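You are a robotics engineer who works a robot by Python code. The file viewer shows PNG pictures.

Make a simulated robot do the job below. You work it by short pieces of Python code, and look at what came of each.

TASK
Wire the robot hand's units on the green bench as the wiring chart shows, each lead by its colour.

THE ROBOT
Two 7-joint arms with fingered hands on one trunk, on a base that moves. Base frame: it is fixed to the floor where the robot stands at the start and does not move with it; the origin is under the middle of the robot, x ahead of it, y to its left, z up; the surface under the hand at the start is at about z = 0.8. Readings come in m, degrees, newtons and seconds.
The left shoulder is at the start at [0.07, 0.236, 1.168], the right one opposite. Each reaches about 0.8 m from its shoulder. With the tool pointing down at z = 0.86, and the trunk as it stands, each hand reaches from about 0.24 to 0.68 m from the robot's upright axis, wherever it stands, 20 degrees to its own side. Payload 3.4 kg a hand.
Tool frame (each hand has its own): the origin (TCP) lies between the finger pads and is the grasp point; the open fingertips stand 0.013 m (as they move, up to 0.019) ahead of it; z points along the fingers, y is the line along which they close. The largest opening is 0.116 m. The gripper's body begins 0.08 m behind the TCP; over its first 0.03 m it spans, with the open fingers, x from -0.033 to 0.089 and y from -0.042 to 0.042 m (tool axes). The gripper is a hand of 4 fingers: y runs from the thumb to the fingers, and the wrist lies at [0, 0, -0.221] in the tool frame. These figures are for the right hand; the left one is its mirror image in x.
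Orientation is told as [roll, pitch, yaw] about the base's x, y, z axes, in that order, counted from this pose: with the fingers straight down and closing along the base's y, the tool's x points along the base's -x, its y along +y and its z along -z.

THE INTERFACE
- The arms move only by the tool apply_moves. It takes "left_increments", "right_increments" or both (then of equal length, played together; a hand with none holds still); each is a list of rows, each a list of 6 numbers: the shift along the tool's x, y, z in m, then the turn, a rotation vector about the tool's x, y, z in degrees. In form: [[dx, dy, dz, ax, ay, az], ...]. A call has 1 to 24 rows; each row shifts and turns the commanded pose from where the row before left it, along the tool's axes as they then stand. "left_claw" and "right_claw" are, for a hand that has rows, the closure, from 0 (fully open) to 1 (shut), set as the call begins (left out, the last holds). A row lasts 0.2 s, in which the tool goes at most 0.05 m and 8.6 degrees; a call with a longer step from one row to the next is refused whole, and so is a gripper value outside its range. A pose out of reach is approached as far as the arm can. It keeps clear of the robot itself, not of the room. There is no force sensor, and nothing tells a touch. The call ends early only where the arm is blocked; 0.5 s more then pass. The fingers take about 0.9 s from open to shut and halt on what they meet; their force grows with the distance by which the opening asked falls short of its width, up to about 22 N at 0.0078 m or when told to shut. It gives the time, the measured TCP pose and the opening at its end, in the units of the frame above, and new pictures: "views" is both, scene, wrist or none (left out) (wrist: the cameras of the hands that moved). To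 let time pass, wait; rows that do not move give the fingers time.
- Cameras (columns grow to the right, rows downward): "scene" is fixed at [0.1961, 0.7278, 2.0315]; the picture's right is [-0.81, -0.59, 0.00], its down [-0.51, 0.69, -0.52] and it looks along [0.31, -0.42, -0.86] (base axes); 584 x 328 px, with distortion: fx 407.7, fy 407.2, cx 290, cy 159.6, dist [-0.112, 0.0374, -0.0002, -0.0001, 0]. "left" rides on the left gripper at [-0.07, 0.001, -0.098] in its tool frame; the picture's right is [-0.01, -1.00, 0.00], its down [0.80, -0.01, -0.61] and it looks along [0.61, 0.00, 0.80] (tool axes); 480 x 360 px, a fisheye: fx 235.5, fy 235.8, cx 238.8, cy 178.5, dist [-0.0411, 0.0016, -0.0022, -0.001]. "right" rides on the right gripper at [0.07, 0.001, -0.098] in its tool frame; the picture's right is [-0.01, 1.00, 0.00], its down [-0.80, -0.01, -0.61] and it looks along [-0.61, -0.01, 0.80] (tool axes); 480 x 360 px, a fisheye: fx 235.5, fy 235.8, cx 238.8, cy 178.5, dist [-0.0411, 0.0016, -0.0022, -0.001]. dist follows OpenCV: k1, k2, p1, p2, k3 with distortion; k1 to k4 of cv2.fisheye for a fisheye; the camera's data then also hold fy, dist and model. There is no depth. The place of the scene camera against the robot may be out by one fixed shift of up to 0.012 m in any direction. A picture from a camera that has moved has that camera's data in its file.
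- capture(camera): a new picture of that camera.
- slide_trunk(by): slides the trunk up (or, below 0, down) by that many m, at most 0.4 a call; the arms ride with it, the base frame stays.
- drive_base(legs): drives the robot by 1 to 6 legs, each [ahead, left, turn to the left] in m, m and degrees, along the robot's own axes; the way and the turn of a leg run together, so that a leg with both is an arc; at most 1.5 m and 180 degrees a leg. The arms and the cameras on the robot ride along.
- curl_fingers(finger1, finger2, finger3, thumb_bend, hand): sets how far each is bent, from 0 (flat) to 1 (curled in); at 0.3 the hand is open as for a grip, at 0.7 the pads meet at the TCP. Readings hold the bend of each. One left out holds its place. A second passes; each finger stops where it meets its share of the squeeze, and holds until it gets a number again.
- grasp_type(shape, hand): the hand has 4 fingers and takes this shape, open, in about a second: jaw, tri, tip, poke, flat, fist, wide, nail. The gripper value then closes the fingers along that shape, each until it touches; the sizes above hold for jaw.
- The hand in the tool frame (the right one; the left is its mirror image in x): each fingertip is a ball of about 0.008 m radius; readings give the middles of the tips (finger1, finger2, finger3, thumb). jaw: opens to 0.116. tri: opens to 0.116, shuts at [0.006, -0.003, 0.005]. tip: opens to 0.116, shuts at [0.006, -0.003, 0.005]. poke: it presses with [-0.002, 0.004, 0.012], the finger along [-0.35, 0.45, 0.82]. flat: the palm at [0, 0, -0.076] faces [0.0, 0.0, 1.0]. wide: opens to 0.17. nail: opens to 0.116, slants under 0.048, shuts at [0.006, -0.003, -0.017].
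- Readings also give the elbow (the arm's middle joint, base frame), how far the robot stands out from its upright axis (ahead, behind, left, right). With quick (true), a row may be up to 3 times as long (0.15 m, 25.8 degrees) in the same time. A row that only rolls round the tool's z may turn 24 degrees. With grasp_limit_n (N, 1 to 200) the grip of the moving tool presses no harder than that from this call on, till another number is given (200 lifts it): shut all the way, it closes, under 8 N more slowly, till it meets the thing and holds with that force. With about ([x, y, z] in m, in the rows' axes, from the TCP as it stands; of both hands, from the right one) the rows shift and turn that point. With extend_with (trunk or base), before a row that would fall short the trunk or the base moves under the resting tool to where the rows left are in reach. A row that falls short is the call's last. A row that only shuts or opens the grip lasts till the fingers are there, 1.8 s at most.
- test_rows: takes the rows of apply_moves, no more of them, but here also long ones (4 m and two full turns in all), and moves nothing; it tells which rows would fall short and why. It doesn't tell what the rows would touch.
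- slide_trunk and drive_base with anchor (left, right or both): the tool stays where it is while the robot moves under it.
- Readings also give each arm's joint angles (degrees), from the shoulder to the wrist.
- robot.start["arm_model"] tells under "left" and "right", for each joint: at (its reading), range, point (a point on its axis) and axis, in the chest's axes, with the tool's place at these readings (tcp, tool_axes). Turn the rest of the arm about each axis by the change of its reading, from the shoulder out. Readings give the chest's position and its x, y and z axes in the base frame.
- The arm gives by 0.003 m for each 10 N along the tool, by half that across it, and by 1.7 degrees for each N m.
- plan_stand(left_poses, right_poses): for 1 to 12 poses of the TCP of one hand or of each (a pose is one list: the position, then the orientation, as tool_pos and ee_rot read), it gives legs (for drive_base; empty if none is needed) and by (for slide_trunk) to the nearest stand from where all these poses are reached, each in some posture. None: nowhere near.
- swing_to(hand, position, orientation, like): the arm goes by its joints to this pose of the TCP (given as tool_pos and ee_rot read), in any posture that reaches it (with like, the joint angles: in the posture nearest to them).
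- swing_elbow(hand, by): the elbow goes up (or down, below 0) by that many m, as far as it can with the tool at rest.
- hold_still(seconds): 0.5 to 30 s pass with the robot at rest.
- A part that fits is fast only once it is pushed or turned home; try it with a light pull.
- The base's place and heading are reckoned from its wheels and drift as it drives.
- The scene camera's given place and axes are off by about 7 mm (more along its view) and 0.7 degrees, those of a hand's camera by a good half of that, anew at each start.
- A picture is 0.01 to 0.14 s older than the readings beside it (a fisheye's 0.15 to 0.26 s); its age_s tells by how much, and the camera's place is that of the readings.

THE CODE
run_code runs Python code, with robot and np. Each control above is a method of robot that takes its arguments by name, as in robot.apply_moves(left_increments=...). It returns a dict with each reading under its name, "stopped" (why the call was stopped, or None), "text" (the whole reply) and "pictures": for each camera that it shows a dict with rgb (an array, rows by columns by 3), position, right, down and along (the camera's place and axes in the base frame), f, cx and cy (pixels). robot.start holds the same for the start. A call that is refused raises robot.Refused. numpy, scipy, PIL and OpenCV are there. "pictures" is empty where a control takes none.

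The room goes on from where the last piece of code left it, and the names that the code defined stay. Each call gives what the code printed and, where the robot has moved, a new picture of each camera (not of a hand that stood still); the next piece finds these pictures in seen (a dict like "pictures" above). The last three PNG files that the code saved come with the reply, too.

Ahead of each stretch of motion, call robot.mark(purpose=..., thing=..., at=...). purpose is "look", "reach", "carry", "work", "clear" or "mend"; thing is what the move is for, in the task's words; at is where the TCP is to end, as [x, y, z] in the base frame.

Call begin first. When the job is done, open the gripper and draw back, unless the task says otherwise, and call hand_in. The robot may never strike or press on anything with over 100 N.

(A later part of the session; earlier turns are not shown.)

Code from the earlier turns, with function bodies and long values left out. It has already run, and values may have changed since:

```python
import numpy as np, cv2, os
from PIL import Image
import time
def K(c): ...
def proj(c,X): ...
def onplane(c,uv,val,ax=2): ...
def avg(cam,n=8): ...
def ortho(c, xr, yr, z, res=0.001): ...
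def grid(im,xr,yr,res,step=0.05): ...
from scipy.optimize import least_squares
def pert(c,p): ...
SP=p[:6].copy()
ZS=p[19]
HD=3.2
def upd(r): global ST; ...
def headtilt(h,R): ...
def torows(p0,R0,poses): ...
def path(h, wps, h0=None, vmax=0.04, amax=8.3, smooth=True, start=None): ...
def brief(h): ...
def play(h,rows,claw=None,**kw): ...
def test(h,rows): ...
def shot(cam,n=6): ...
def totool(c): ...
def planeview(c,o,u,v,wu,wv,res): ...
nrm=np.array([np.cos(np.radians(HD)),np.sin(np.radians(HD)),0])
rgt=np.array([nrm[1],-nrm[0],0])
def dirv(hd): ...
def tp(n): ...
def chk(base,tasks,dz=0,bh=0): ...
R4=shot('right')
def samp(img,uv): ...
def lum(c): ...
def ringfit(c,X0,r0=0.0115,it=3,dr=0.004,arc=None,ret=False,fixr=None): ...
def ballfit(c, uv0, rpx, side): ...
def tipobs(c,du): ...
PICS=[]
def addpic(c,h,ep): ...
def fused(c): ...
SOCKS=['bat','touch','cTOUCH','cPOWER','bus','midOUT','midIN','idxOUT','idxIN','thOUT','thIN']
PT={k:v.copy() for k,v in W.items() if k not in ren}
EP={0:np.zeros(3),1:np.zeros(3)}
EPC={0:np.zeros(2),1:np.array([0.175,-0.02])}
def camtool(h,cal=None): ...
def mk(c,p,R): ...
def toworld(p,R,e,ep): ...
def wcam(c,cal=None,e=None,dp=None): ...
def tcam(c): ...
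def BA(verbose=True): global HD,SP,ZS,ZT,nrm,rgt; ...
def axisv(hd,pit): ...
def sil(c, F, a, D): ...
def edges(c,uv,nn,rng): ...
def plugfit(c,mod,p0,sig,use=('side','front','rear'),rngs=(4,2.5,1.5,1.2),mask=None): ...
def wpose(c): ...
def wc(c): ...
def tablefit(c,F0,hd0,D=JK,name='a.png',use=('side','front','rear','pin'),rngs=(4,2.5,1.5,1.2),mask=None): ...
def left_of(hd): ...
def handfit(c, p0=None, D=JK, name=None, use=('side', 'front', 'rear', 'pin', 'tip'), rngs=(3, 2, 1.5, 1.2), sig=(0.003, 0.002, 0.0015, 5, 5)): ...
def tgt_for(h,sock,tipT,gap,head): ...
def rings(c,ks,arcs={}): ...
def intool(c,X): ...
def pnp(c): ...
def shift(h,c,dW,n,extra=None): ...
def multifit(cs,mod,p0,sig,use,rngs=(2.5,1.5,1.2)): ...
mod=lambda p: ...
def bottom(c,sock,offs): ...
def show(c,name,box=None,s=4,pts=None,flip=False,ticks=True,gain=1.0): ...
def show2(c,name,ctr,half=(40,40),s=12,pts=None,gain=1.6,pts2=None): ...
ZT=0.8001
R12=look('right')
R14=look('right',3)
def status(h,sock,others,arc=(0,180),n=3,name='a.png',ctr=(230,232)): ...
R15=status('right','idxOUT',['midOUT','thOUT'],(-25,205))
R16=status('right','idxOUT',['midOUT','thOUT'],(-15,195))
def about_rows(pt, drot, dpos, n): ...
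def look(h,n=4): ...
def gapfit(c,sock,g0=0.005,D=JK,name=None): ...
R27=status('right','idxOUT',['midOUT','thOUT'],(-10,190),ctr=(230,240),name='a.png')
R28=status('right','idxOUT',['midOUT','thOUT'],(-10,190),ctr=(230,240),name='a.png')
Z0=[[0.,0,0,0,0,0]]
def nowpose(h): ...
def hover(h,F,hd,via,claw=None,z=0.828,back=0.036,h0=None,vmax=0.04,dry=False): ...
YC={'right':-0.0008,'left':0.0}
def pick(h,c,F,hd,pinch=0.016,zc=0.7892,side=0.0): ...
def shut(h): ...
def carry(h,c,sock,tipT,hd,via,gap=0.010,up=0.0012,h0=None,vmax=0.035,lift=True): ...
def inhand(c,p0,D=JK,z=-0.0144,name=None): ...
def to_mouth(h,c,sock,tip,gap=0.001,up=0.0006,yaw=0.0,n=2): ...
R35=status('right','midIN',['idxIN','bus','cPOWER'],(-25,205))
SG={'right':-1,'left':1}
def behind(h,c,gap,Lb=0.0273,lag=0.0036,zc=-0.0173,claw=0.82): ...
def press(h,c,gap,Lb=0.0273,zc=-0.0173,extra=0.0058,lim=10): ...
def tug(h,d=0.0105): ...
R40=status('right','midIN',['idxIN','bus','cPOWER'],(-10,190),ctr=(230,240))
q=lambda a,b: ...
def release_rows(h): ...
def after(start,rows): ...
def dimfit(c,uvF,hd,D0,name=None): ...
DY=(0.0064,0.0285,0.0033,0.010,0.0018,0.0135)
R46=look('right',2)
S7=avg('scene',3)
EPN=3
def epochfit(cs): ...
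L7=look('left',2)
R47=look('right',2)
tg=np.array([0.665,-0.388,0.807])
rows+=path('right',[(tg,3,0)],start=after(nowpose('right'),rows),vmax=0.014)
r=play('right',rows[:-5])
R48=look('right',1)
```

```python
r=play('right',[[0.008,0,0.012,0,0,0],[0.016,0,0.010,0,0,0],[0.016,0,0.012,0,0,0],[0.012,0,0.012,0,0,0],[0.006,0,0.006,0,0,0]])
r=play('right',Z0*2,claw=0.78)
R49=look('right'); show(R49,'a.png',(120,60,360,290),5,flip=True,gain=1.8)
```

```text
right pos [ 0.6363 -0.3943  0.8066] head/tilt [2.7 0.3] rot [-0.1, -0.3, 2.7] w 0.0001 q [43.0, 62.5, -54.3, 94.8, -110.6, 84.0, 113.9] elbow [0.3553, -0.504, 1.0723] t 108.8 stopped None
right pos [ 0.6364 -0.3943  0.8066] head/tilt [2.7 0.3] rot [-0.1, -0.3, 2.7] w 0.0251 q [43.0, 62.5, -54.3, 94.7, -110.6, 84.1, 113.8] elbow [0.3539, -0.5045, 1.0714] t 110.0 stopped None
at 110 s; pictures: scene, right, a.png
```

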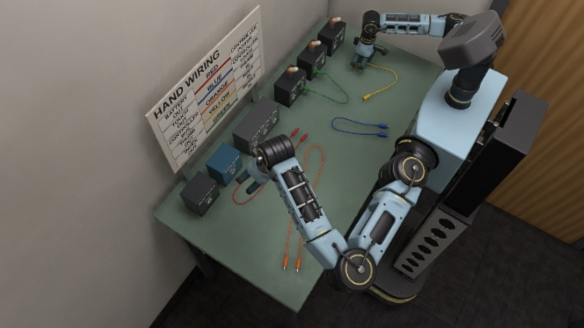

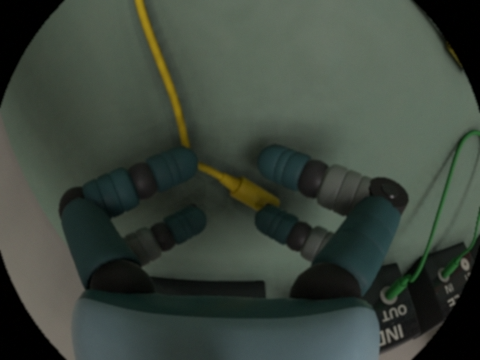

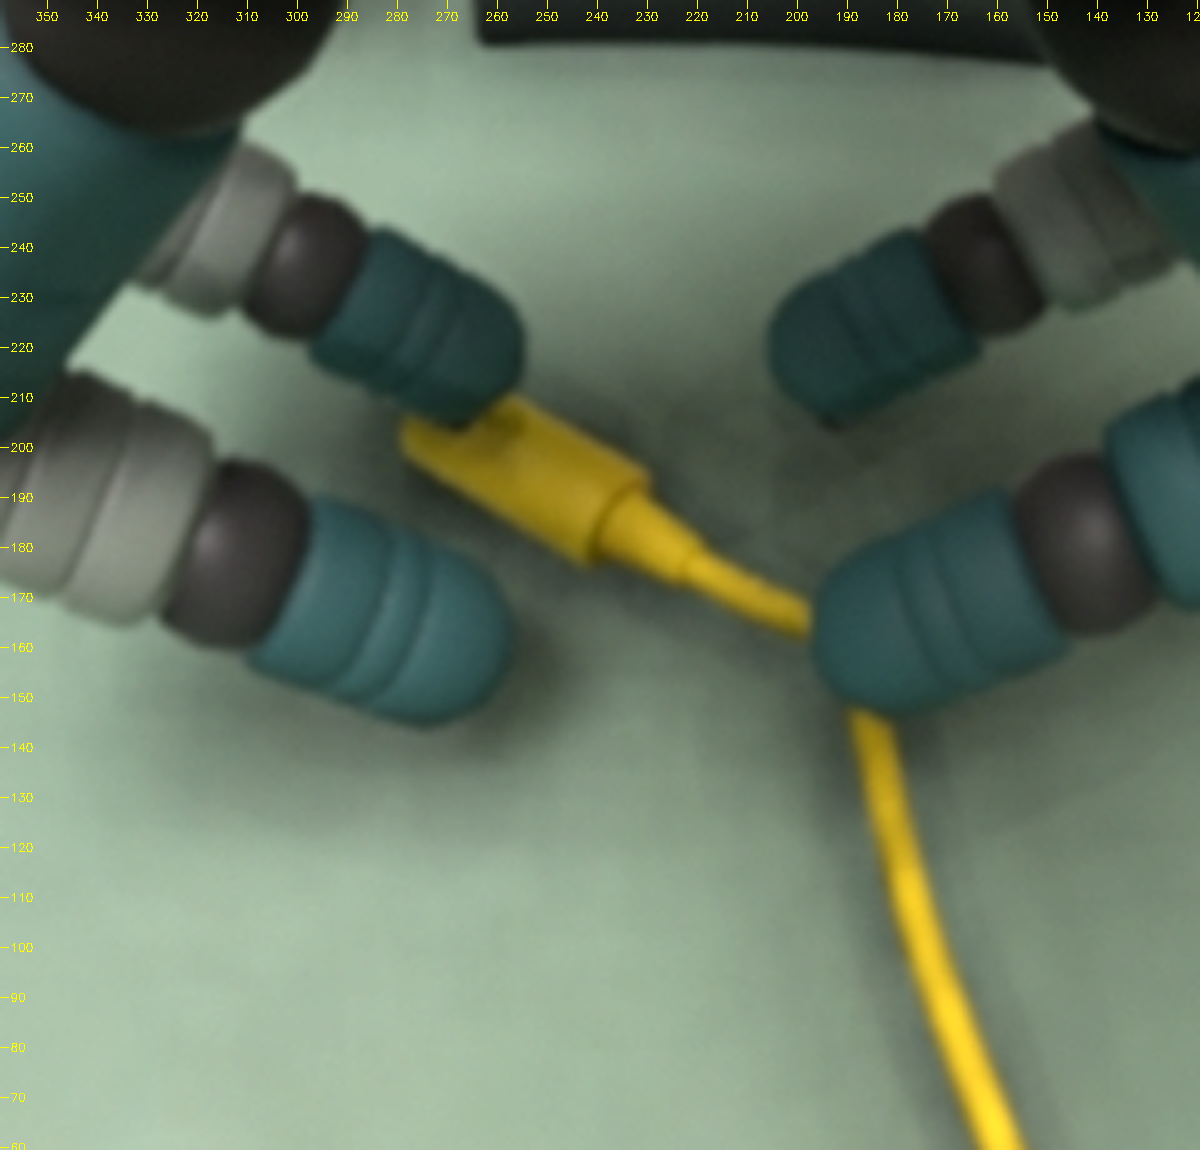

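```python
w=wc(R49); a,b=onplane(w,[(236,185),(268,206)],ZT+.0064); hd=np.degrees(np.arctan2(*(b-a)[[1,0]])); print(a,b,hd)
F,hd=tablefit(R49,a+0.0285*dirv(hd),hd,D=DY,name='b.png',use=('side','rear'),mask=lambda uv,lab:uv[:,0]<255)
tg=F-0.035*dirv(hd); tg[2]=0.814
robot.mark(purpose="mend",thing="yellow lead's first plug, new grip",at=list(tg))
pw,Rw=wpose(R49)
r=play('right',path('right',[(pw*.7+tg*.3+[0,0,0.012],hd*.3,0),(tg,hd,0)],start=(pw,Rw))+Z0)
R50=look('right'); F,hd=tablefit(R50,F,hd,D=DY,name='a.png'); print(intool(R50,F)*1000)
```

```text
[ 0.64536837 -0.38576169  0.8065    ] [ 0.66092968 -0.36601084  0.8065    ] 51.76612616678352
plug [ 0.6621 -0.3631 54.0847] [2.000e-04 3.000e-04 8.627e-01]
right pos [ 0.6401 -0.3974  0.8153] head/tilt [53.5 -0.2] rot [0.1, 0.2, 53.5] w 0.0252 q [46.3, 62.8, -56.9, 93.8, -108.8, 84.5, 62.4] elbow [0.3555, -0.5035, 1.0746] t 112.0 stopped None
plug [ 0.6615 -0.3635 55.2543] [1.000e-04 1.000e-04 3.205e-01]
[-35.28964582   0.3970398    8.26120187]
at 112 s; pictures: scene, right, b.png, a.png
```

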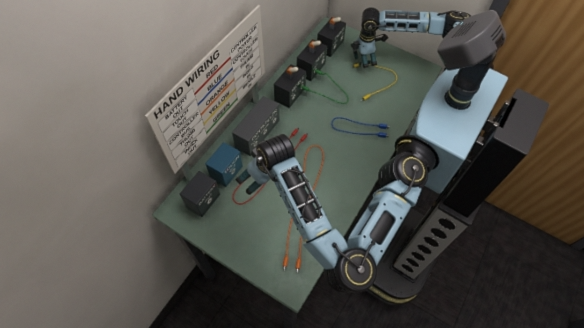

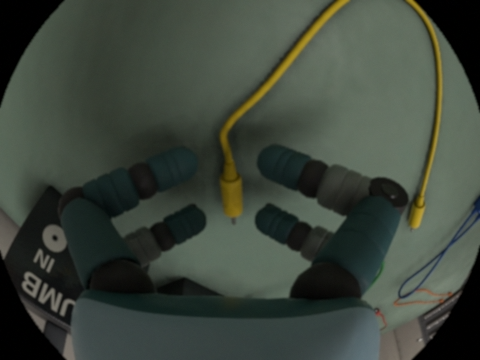

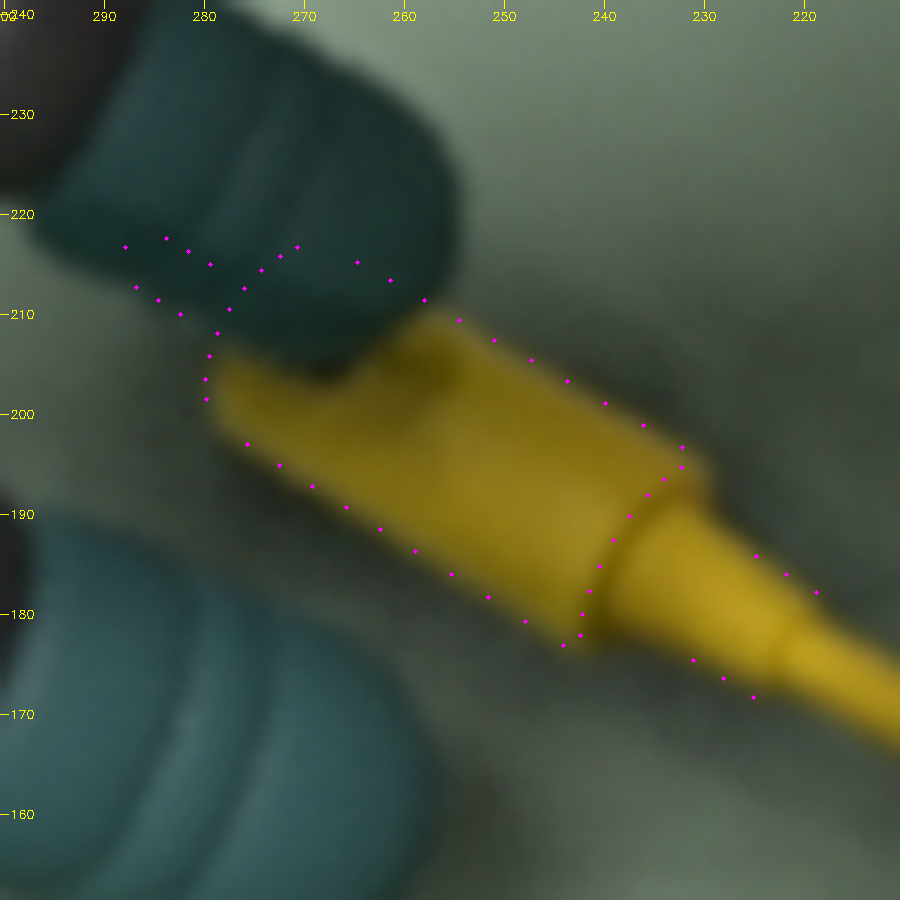

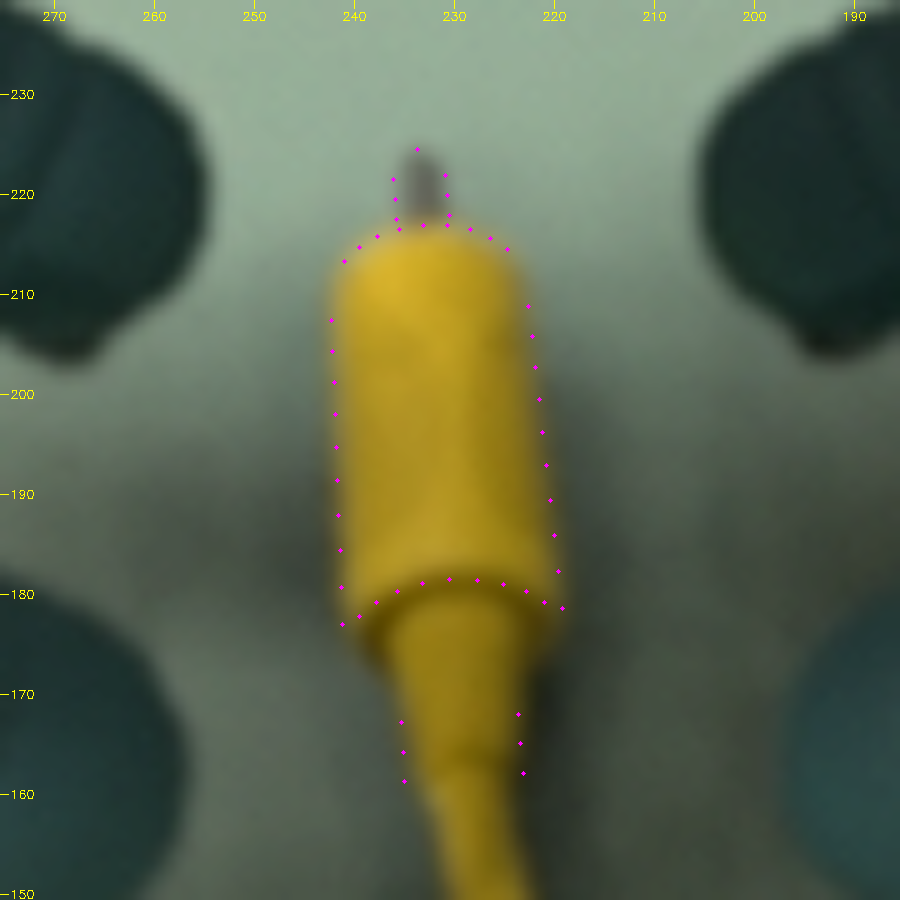

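```python
rings(R50,['thIN']); rings(R47,['cPOWER','bus','midOUT','idxIN','thOUT','thIN']); rings(R49,['idxOUT','midOUT'],{'idxOUT':(20,200)}); del R49['obs']['idxOUT']
for c in(R12,R14,R28,R35,R40,R47,L7,R50): PICS.append(c)
R4['obs'].pop('gr1',None)
_ZT=ZT; t=time.time(); BA(verbose=False); print(time.time()-t)
for k in SOCKS: print(k,PT[k].round(4),round(PT[k]@nrm*1000,1),round(PT[k]@rgt*1000,1))
ZT=ZS-0.0381; print(ZT)
F,hd=tablefit(R50,F,hd,D=DY,name=None); print(intool(R50,F)*1000, intool(R16,PT['idxOUT'])*1000)
for c in(R16,R15,R27): pnp(c); print(intool(c,PT['idxOUT'])*1000)
print(intool(R35,PT['midIN'])*1000,wpose(R12)[0]-[0,0,ZT])
```

```text
thIN [ 54.3 237.7] 11.14 [-0.1  1.3  0.6] 0.03 72
  cPOWER [308.1  77.8] 12.14 [-0.   0.3 -0.4] 0.57 24
  bus [291.7  69.3] 11.15 [-0.1  1.1  0.1] 0.56 30
  midOUT [247.7  49. ] 11.19 [-0.1  1.2  0.5] 0.52 45
  idxIN [150.2  18. ] 11.44 [-0.   0.8  1.5] 0.22 50
  thOUT [103.7  10. ] 11.58 [-0.   0.7  0.9] 0.36 47
  thIN [77.6  7.9] 11.63 [-0.   0.5  1.3] 0.42 45
  idxOUT [388.6 294.3] 11.81 [-0.   0.5 -0.2] 0.11 53
  midOUT [464.8 263.8] 11.21 [-0.1  1.2  0.5] 0.45 55
cost 39.5 n 199 ZT 0.8027 ZS 0.8387 HD 2.9 sd [1.21 0.69]
left [ 2.  -0.9  1.6] [ 0.1  -0.05 -0.4 ] sd [0.5 0.3 0.5]
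right [ 3.2  4.9 -3.2] [-0.35 -0.1   0.19] sd [0.5 0.4 0.6]
ep 1 [-2.8  0.1] 0.13
ep 2 [0. 0.] 0.0
ep 3 [-1.1  1.1] 0.33
4.331098318099976
bat [0.7281 0.445  0.8387] 749.7 -407.6
touch [0.7348 0.3148 0.8387] 749.8 -277.3
cTOUCH [0.7415 0.1851 0.8387] 749.9 -147.3
cPOWER [0.7446 0.1248 0.8387] 749.9 -87.0
bus [0.7478 0.0652 0.8387] 750.1 -27.3
midOUT [ 0.7542 -0.0646  0.8387] 750.0 102.7
midIN [ 0.7574 -0.1246  0.8387] 750.1 162.7
idxOUT [ 0.7622 -0.2244  0.8387] 749.9 262.7
idxIN [ 0.7652 -0.284   0.8387] 749.8 322.3
thOUT [ 0.7701 -0.3831  0.8387] 749.7 421.5
thIN [ 0.7732 -0.4425  0.8387] 749.8 481.0
0.8006045488366467
plug [ 0.6608 -0.3651 55.1463] [1.000e-04 1.000e-04 3.301e-01]
[-34.77091101   0.47824242   7.68694016] [-47.42445373  -2.18569335 -14.55636598]
pnp [ 0.1 -0.2 -0.5] [-0.    0.01  0.01] 0.4
[-47.3178021   -2.15152137 -14.26939078]
pnp [-0.5  0.1  0.7] [ 0.07 -0.02 -0.01] 1.2
[-49.13411495  -2.67675664 -13.5932319 ]
pnp [ 0.5 -0.1 -1. ] [-0.02  0.03  0.07] 1.9
[-53.32301041  -0.39240625 -17.55205753]
[-52.21273348  -0.10833683 -14.17502678] [ 0.6696121  -0.23255764 -0.00972451]
at 112 s; pictures: none, as the robot has not moved
```

```python
R51=pick('right',R50,F,hd+1)
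F,hd=tablefit(R51,F,hd,D=DY,name=None); it=intool(R51,F); print(it*1000)
assert abs(it[1])<0.004 and 0.031<-it[0]<0.040
R52=shut('right'); F,hd=tablefit(R52,F,hd,D=DY,name='b.png',use=('side','front')); it=intool(R52,F); print(it*1000)
yaw=hd-headtilt('right',wpose(R52)[1])[0]; print('yaw',yaw)
tipT=np.array([it[0]-0.0135,it[1]+0.0135*np.sin(np.radians(yaw)),-0.0150])
rows,tg=carry('right',R52,'thOUT',tipT,HD-np.clip(yaw,-3,3)*0.8,[],vmax=0.03)
robot.mark(purpose="carry",thing="yellow lead's first plug to THUMB OUT",at=list(tg))
r=play('right',rows)
R53=look('right',3); w=wc(R53)
show(R53,'a.png',(0,140,480,320),3,flip=True,gain=1.8,pts=proj(w,[PT[k] for k in SOCKS]))
p,tip=inhand(R53,[-it[0],it[1],yaw],D=DY,z=-0.0150,name='c.png')
```

```text
right pos [ 0.6416 -0.3963  0.7927] head/tilt [55.6  0.4] rot [0.1, -0.4, 55.6] w 0.0254 q [44.5, 61.7, -57.9, 91.7, -110.1, 81.1, 59.7] elbow [0.358, -0.5036, 1.0693] t 113.0 stopped None
down [[0.019, 0.0214, -0.0169], [-0.0193, 0.0215, -0.0169], [-0.0187, -0.0207, -0.016], [0.0188, -0.0206, -0.0182]] [ 0.642  -0.3926  0.7918]
plug [ 0.6608 -0.3661 54.3893] [1.000e-04 1.000e-04 3.138e-01]
[-32.60921764  -0.72572399 -15.01809639]
right pos [ 0.6407 -0.3963  0.7921] head/tilt [55.7  0.1] rot [0.0, -0.1, 55.7] w 0.0005 q [44.6, 61.7, -57.9, 91.7, -110.2, 81.3, 59.8] elbow [0.358, -0.5036, 1.0693] t 114.4 stopped None
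shut [[0.0193, 0.0075, -0.0157], [-0.0181, 0.0137, -0.0181], [-0.019, -0.0117, -0.0172], [0.0196, -0.0055, -0.0166]] [ 0.641  -0.393   0.7913]
plug [ 0.6603 -0.3671 49.9503] [2.000e-04 2.000e-04 5.232e-01]
[-32.26460365  -1.51141114 -15.59194528]
yaw -6.065441162876674
13 rows
every row is in reach
right fingertips at the last pose, as now bent (base frame): [[0.694, -0.383, 0.842], [0.731, -0.374, 0.844], [0.734, -0.4, 0.844], [0.695, -0.397, 0.842]]
right pos [ 0.7124 -0.3883  0.8269] head/tilt [ 5.2 -0.2] rot [0.0, 0.2, 5.2] w 0.0007 q [54.1, 47.4, -54.4, 73.1, -114.5, 90.0, 102.8] elbow [0.4151, -0.4584, 1.0611] t 117.5 stopped None
in hand [ 33.   -0.6 -15. ] [-3.5  0. ] sd [0.2 0.1 0. ] [0.4 0. ] tip [-46.5  -1.4 -15. ]
at 117 s; pictures: scene, right, b.png, a.png, c.png
```

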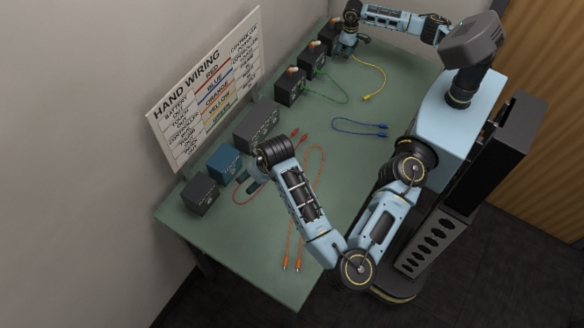

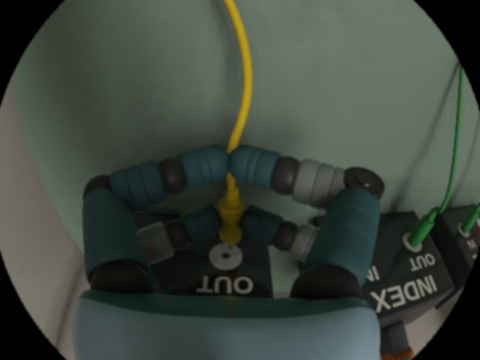

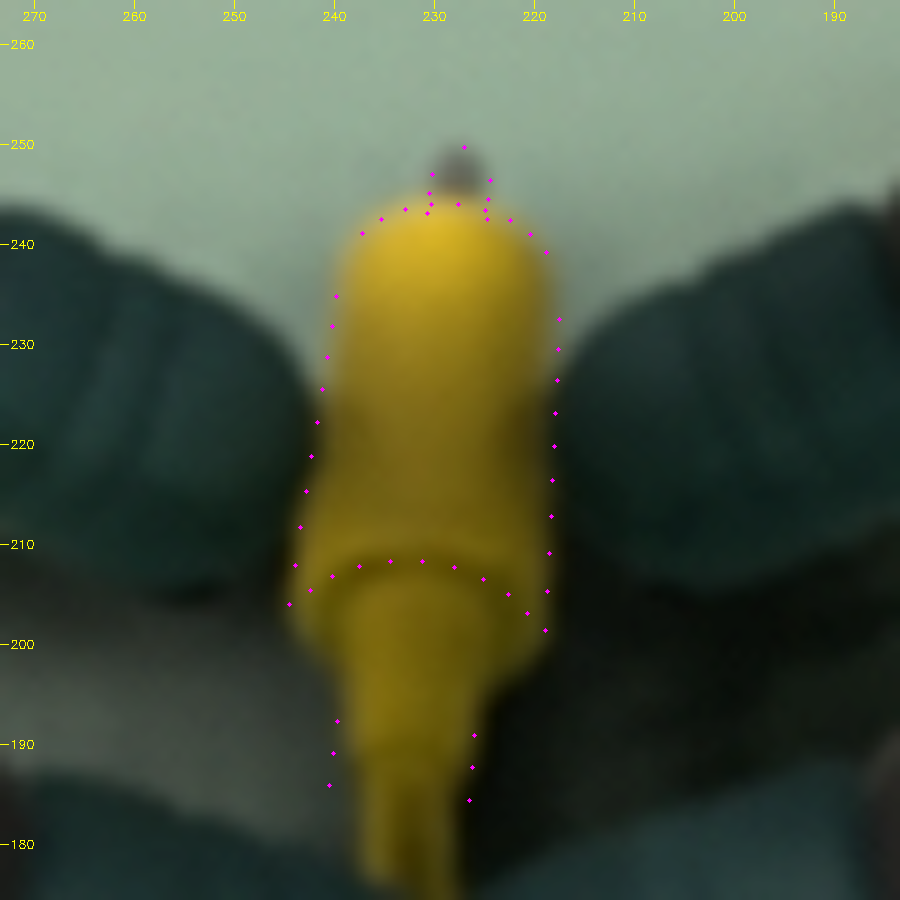

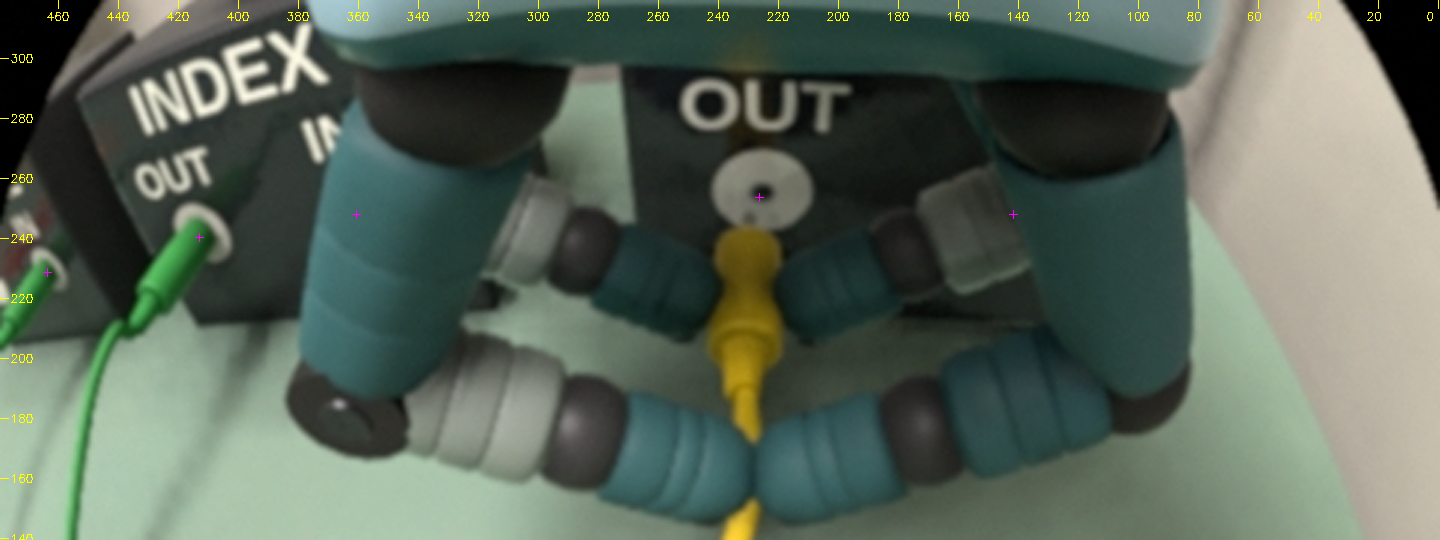

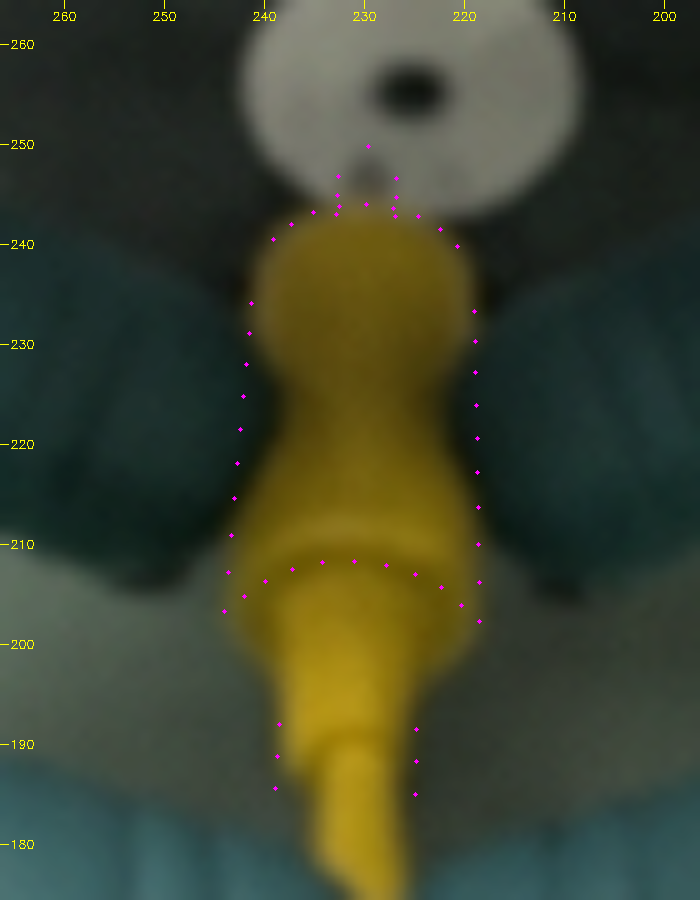

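```python
AL=(-60,130); AR=(50,240)
def status(h,sock,others,arc=(0,180),n=3,name='a.png',ctr=None,c=None):
    c=look(h,n) if c is None else c
    arcs={sock:arc}; ks=[sock]
    for o in others:
        if isinstance(o,tuple): arcs[o[0]]=o[1]; o=o[0]
        ks.append(o)
    rings(c,ks,arcs); pnp(c); c['hole']=intool(c,PT[sock])
    print('tips',(c['tips']*1000).round(1).tolist(),'hole',(c['hole']*1000).round(1))
    if ctr is None: ctr=(c['obs'][sock][0],c['obs'][sock][1]-17)
    show2(c,name,ctr,(32,40),12,gain=2.0,pts=[c['obs'][sock]]); return c
OT=[('idxOUT',AL),('midIN',AL)]
status('right','thOUT',OT,(-40,220),c=R53,name=None)
tip[2]=-0.0145; tip[0]=-0.0465
robot.mark(purpose="work",thing="yellow lead's first plug into THUMB OUT",at=list(PT['thOUT']-0.040*nrm-[0,0,0.0145]))
r=play('right',to_mouth('right',R53,'thOUT',tip,gap=0.0015,up=0.0006))
R54=status('right','thOUT',OT,(-25,205)); p,tip=inhand(R54,[p[0],p[1],p[3]],D=DY,z=-0.0148)
```

```text
thOUT [225.3 255.6] 11.01 [ 0.  -0.6  1.5] 0.0 51
  idxOUT [412.1 241.6] 11.17 [ 0.1 -2.1  1.3] 0.07 63
  midIN [463.1 229.9] 10.69 [ 0.2 -3.5  1.5] 0.22 44
pnp [-1.1  0.5 -0.6] [0.03 0.01 0.06] 2.3
tips [[19.7, 7.9, -17.8], [-18.4, 12.4, -18.4], [-18.7, -11.3, -16.7], [19.6, -6.2, -17.1]] hole [-56.8  -4.8 -13.3]
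to mouth [-8.8 -3.3  0.6]
right pos [ 0.7218 -0.3911  0.8259] head/tilt [ 5.2 -0.1] rot [-0.1, 0.1, 5.2] w 0.0007 q [55.4, 45.7, -54.7, 69.5, -115.0, 89.7, 101.1] elbow [0.4208, -0.4524, 1.0625] t 118.3 stopped None
  thOUT [229.7 247.9] 11.04 [ 0.1 -1.2  1.1] 0.0 39
  idxOUT [419.9 234.8] 11.18 [ 0.1 -1.7  1.1] 0.09 63
  midIN [468.7 224.9] 10.11 [ 0.2 -3.7  2.1] 0.21 41
pnp [-0.5  1.  -0.7] [-0.07  0.01  0.1 ] 3.6
tips [[19.7, 7.9, -17.8], [-18.4, 12.4, -18.4], [-18.7, -11.3, -16.7], [19.6, -6.2, -17.1]] hole [-47.5  -1.4 -13.7]
in hand [ 33.5  -0.6 -14.8] [-3.4  0. ] sd [0.2 0.1 0. ] [0.4 0. ] tip [-47.   -1.4 -14.8]
at 119 s; pictures: scene, right, a.png
```

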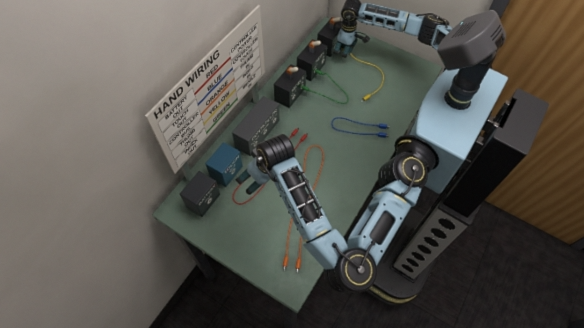

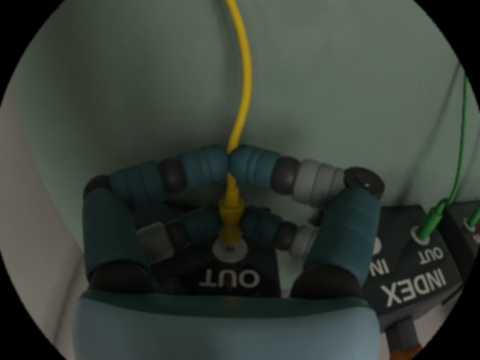

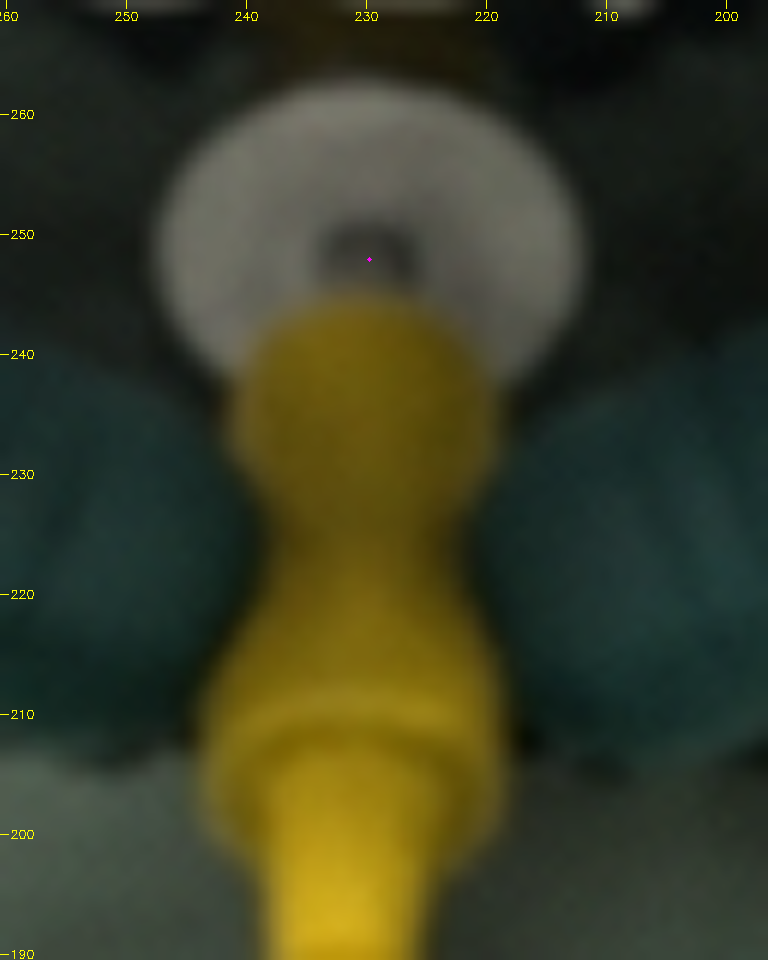

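```python
def slide_in(h,c,L,dy=0,dz=0.0003):
    nT=wpose(c)[1].T@nrm; n=int(np.ceil(L/0.0036))
    rows=[[float(nT[0]*L/n),float(nT[1]*L/n),0,0,0,0] for i in range(n)]; rows[0][1]+=dy; rows[0][2]+=dz
    play(h,rows+Z0)
slide_in('right',R54,0.0103)
R55=status('right','thOUT',OT,(0,180),name='b.png'); g=gapfit(R55,'thOUT',0.007,D=DY); p,tip=inhand(R55,[p[0],p[1],p[3]],D=DY,z=-0.0148)
if g<0.0095 and abs(p[0]+g+R55['hole'][0])<0.003:
    behind('right',R55,g,Lb=0.028,lag=0.0062,zc=-0.0176)
    R56=status('right','thOUT',OT,(-10,190)); g=gapfit(R56,'thOUT',g,D=DY)
```

```text
right pos [ 0.7286 -0.3913  0.8251] head/tilt [ 5.2 -0.1] rot [-0.1, 0.1, 5.2] w 0.0006 q [56.8, 43.5, -55.1, 65.6, -115.6, 89.4, 99.5] elbow [0.4285, -0.4432, 1.0617] t 119.6 stopped None
  thOUT [230.1 241.4] 11.15 [ 0.1 -1.8 -0.5] 0.02 32
  idxOUT [424.3 229.4] 11.21 [ 0.1 -1.5 -0.2] 0.09 62
  midIN [472. 220.] 10.81 [ 0.1 -2.4 -0. ] 0.26 39
pnp [0.2 1.6 0.3] [-0.03 -0.01  0.08] 3.4
tips [[19.2, 6.9, -18.2], [-18.4, 12.4, -18.4], [-19.2, -11.5, -17.7], [19.6, -6.2, -17.1]] hole [-40.2  -0.8 -14.1]
gap mm 6.8 yaw [-0.1]
in hand [ 32.5  -0.2 -14.8] [-1.7 -0. ] sd [0.2 0.2 0. ] [0.7 0. ] tip [-46.   -0.6 -14.8]
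right pos [ 0.7047 -0.3943  0.8215] head/tilt [ 5.2 -0.1] rot [-0.1, 0.1, 5.2] w 0.0216 q [52.5, 49.3, -54.2, 75.3, -114.1, 89.1, 103.2] elbow [0.4072, -0.4634, 1.061] t 120.9 stopped None
  thOUT [231.8 264.9] 11.2 [ 0.1 -1.4 -1.5] 0.0 54
  idxOUT [413.6 249.2] 11.27 [ 0.  -0.5 -1.2] 0.1 64
  midIN [463.3 236.1] 11.24 [ 0.  -0.8 -1. ] 0.18 45
pnp [0.7 1.3 0.9] [-0.03 -0.02  0.06] 3.6
tips [[18.8, 18.4, -16.8], [-18.8, 19.0, -18.2], [-19.0, -18.1, -17.9], [19.7, -19.2, -16.8]] hole [-63.6  -0.6 -16.9]
gap mm 7.0 yaw [0.]
at 121 s; pictures: scene, right, b.png, a.png
```

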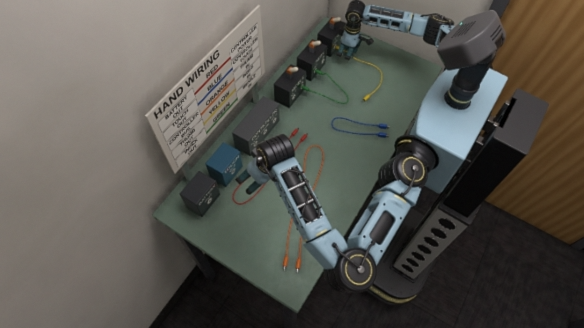

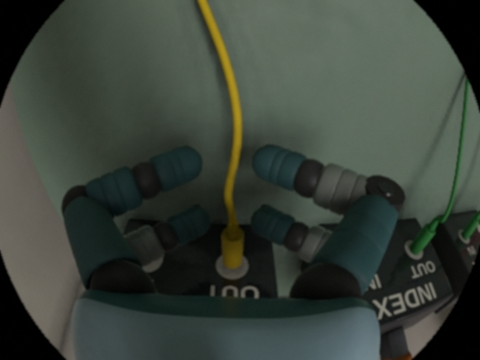

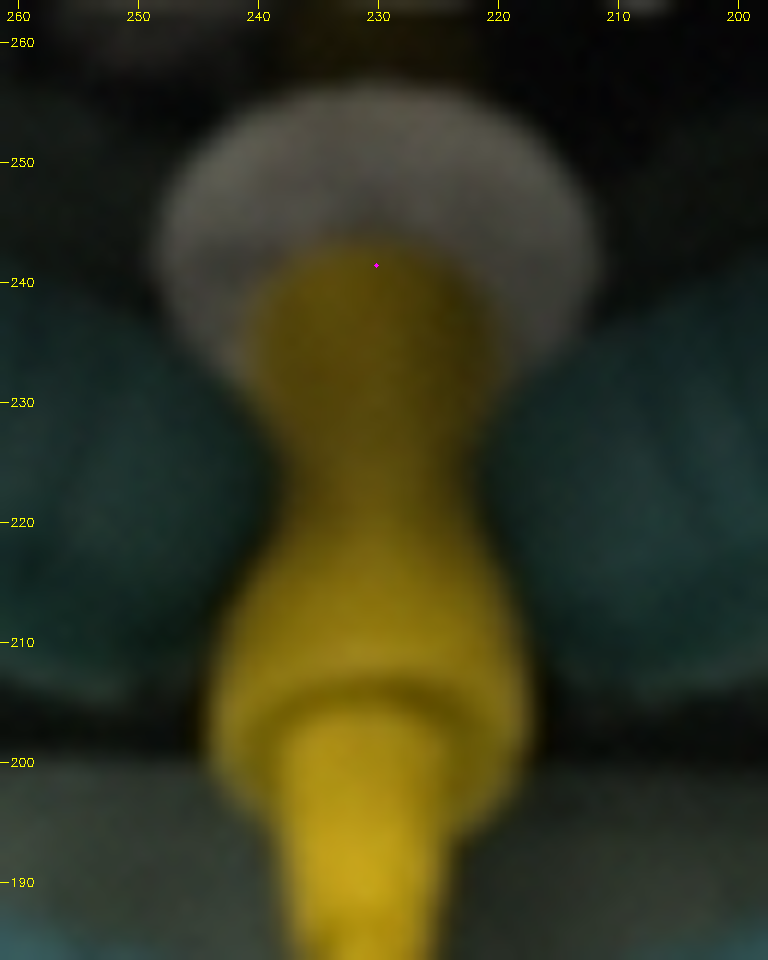

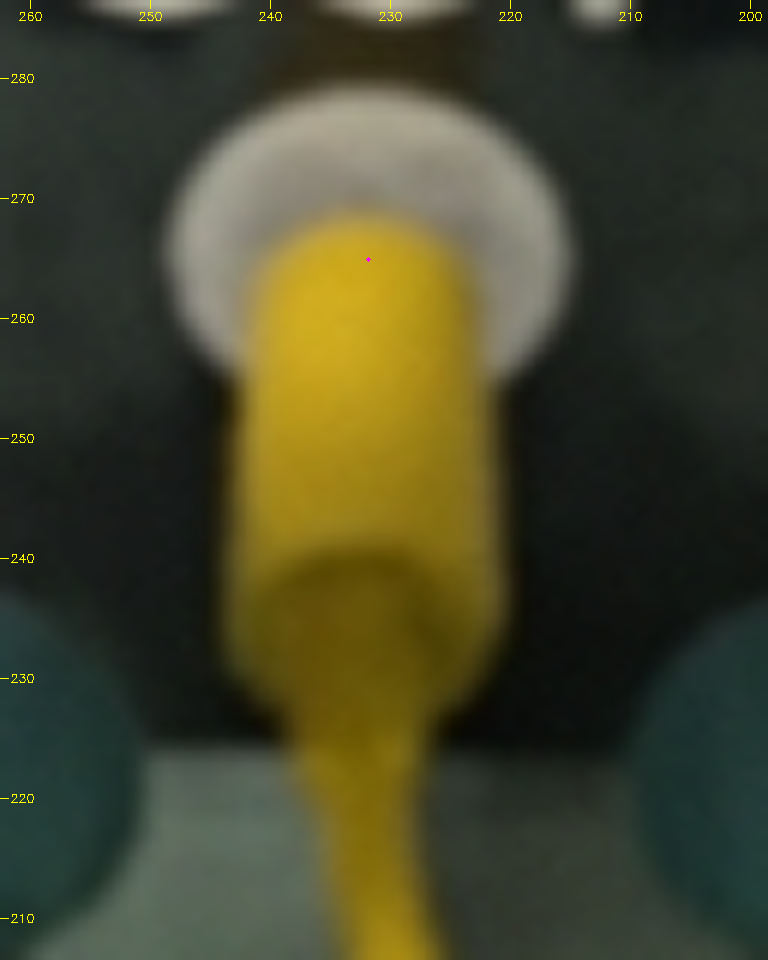

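```python
def press(h,c,gap,Lb=0.0275,zc=-0.0176,extra=0.0072,lim=10):
    sg=SG[h]; want=np.array([sg*(0.0272+Lb+gap),YC[h],zc]); d=c['hole']-want; print('centre by',(d*1000).round(1))
    ahead=sg*d[0]
    if ahead>0.001: d[0]=sg*(ahead+0.002); extra-=0.002
    elif ahead>-0.001: d[0]=0; extra+=ahead
    play(h,[[float(d[0]),float(d[1]),float(d[2]),0,0,0]]+Z0*3,claw=1.0,grasp_limit_n=lim)
    nT=wpose(c)[1].T@nrm; L=gap+extra; n=int(np.ceil(L/0.0045))
    play(h,[[float(nT[0]*L/n),float(nT[1]*L/n),-0.0001,0,0,0]]*n+Z0)
press('right',R56,g)
R57=status('right','thOUT',OT,(-10,190),name='b.png'); g=gapfit(R57,'thOUT',0.001,D=DY)
if g<0.001:
    tug('right')
    R58=status('right','thOUT',OT,(-10,190)); g=gapfit(R58,'thOUT',0.001,D=DY)
S8=avg('scene'); xr=(0.3,0.85);yr=(-0.55,0.0)
Image.fromarray(grid(ortho(pert(S8,SP),xr,yr,ZT+.005,0.0006),xr,yr,0.0006)).save('c.png')
```

```text
centre by [-1.8  0.2  0.7]
right pos [ 0.7074 -0.3943  0.8207] head/tilt [ 5.2 -0.2] rot [-0.1, 0.2, 5.2] w 0.0002 q [53.0, 48.5, -54.4, 74.0, -114.3, 89.1, 102.7] elbow [0.4098, -0.464, 1.0611] t 122.2 stopped None
right pos [ 0.717  -0.3934  0.8208] head/tilt [5.2 0.1] rot [-0.2, -0.1, 5.2] w 0.0002 q [54.5, 46.2, -54.8, 70.1, -115.1, 89.0, 101.2] elbow [0.416, -0.4551, 1.0616] t 123.5 stopped None
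  thOUT [231.7 259.6] 11.01 [ 0.1 -1.5  1.4] 0.01 40
  idxOUT [419.9 243.6] 11.16 [ 0.1 -2.5  1.4] 0.09 61
  midIN [468.5 231.2] 11.2 [ 0.2 -3.7  1.5] 0.22 42
pnp [-0.8  1.3 -0.8] [-0.01  0.01  0.07] 3.4
tips [[17.9, 5.8, -16.6], [-19.4, 9.7, -18.0], [-18.7, -6.6, -18.1], [19.5, -3.9, -16.1]] hole [-53.4  -0.3 -18.8]
gap mm 1.2 yaw [0.4]
at 124 s; pictures: scene, right, b.png, c.png
```

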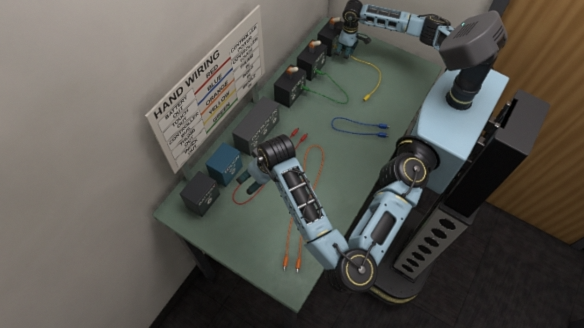

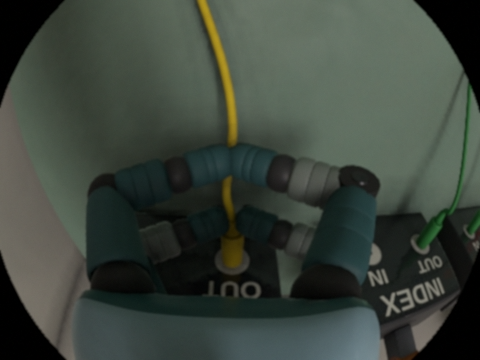

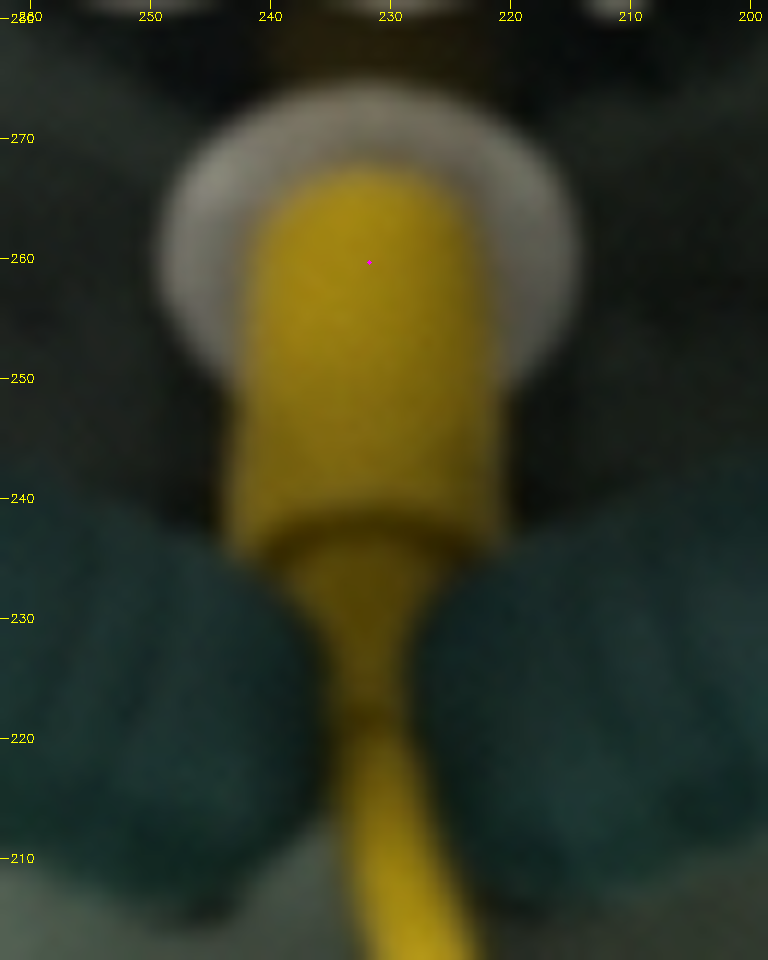

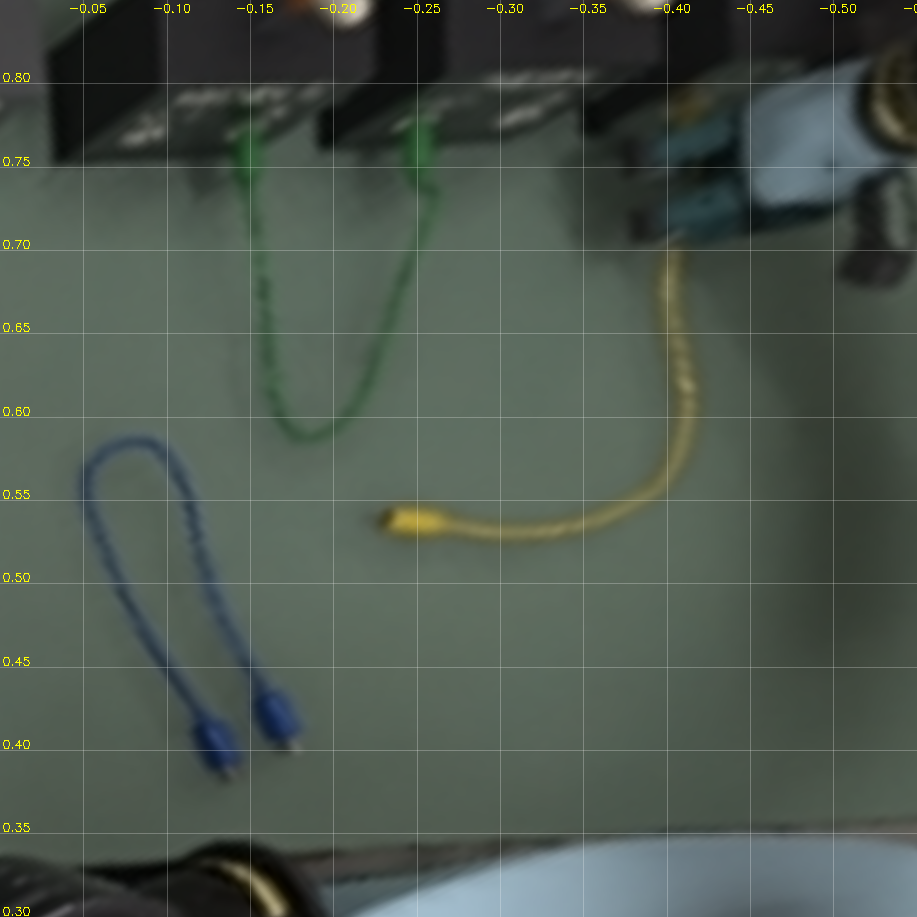

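```python
r=play('right',[[-0.0028,0,0,0,0,0]]+Z0)
R58=status('right','thOUT',OT,(-10,190),name='b.png'); g2=gapfit(R58,'thOUT',0.001,D=DY)
tug('right')
R59=status('right','thOUT',OT,(-10,190)); g3=gapfit(R59,'thOUT',0.001,D=DY)
```

```text
right pos [ 0.7189 -0.3931  0.8197] head/tilt [5.2 0.1] rot [-0.2, -0.1, 5.2] w 0.0002 q [54.7, 45.7, -54.9, 69.4, -115.2, 88.8, 101.0] elbow [0.4178, -0.4539, 1.0587] t 124.2 stopped None
  thOUT [231.4 257.9] 10.97 [ 0.1 -1.3  0.7] 0.02 40
  idxOUT [420.2 242.5] 11.03 [ 0.2 -3.4  0.9] 0.1 62
  midIN [468.9 230.3] 11.12 [ 0.3 -5.   1. ] 0.23 42
pnp [-1.2  1.1  0. ] [ 0.01 -0.01  0.13] 3.5
tips [[17.9, 5.8, -16.6], [-19.4, 9.7, -18.0], [-18.7, -6.6, -18.1], [19.5, -3.9, -16.1]] hole [-51.7  -0.5 -18.7]
gap mm 1.1 yaw [0.]
right pos [ 0.7152 -0.3916  0.8212] head/tilt [ 5.2 -0.1] rot [0.0, 0.1, 5.2] w 0.0002 q [53.9, 47.3, -54.5, 72.1, -114.6, 89.2, 102.1] elbow [0.4156, -0.4579, 1.0609] t 125.3 stopped None
  thOUT [230.5 258.8] 11.12 [ 0.  -0.6 -0. ] 0.01 40
  idxOUT [419.1 243.1] 11.27 [-0.   0.3  0.2] 0.09 61
  midIN [468.1 230.9] 11.01 [-0.   0.4  0.6] 0.29 41
pnp [ 0.5  0.5 -0.3] [-0.09  0.01  0.01] 1.3
tips [[18.5, 6.8, -16.4], [-18.8, 9.7, -16.7], [-19.0, -7.6, -16.9], [19.5, -3.9, -16.1]] hole [-53.4  -1.1 -18.3]
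gap mm 1.1 yaw [-0.3]
at 125 s; pictures: scene, b.png, a.png
```

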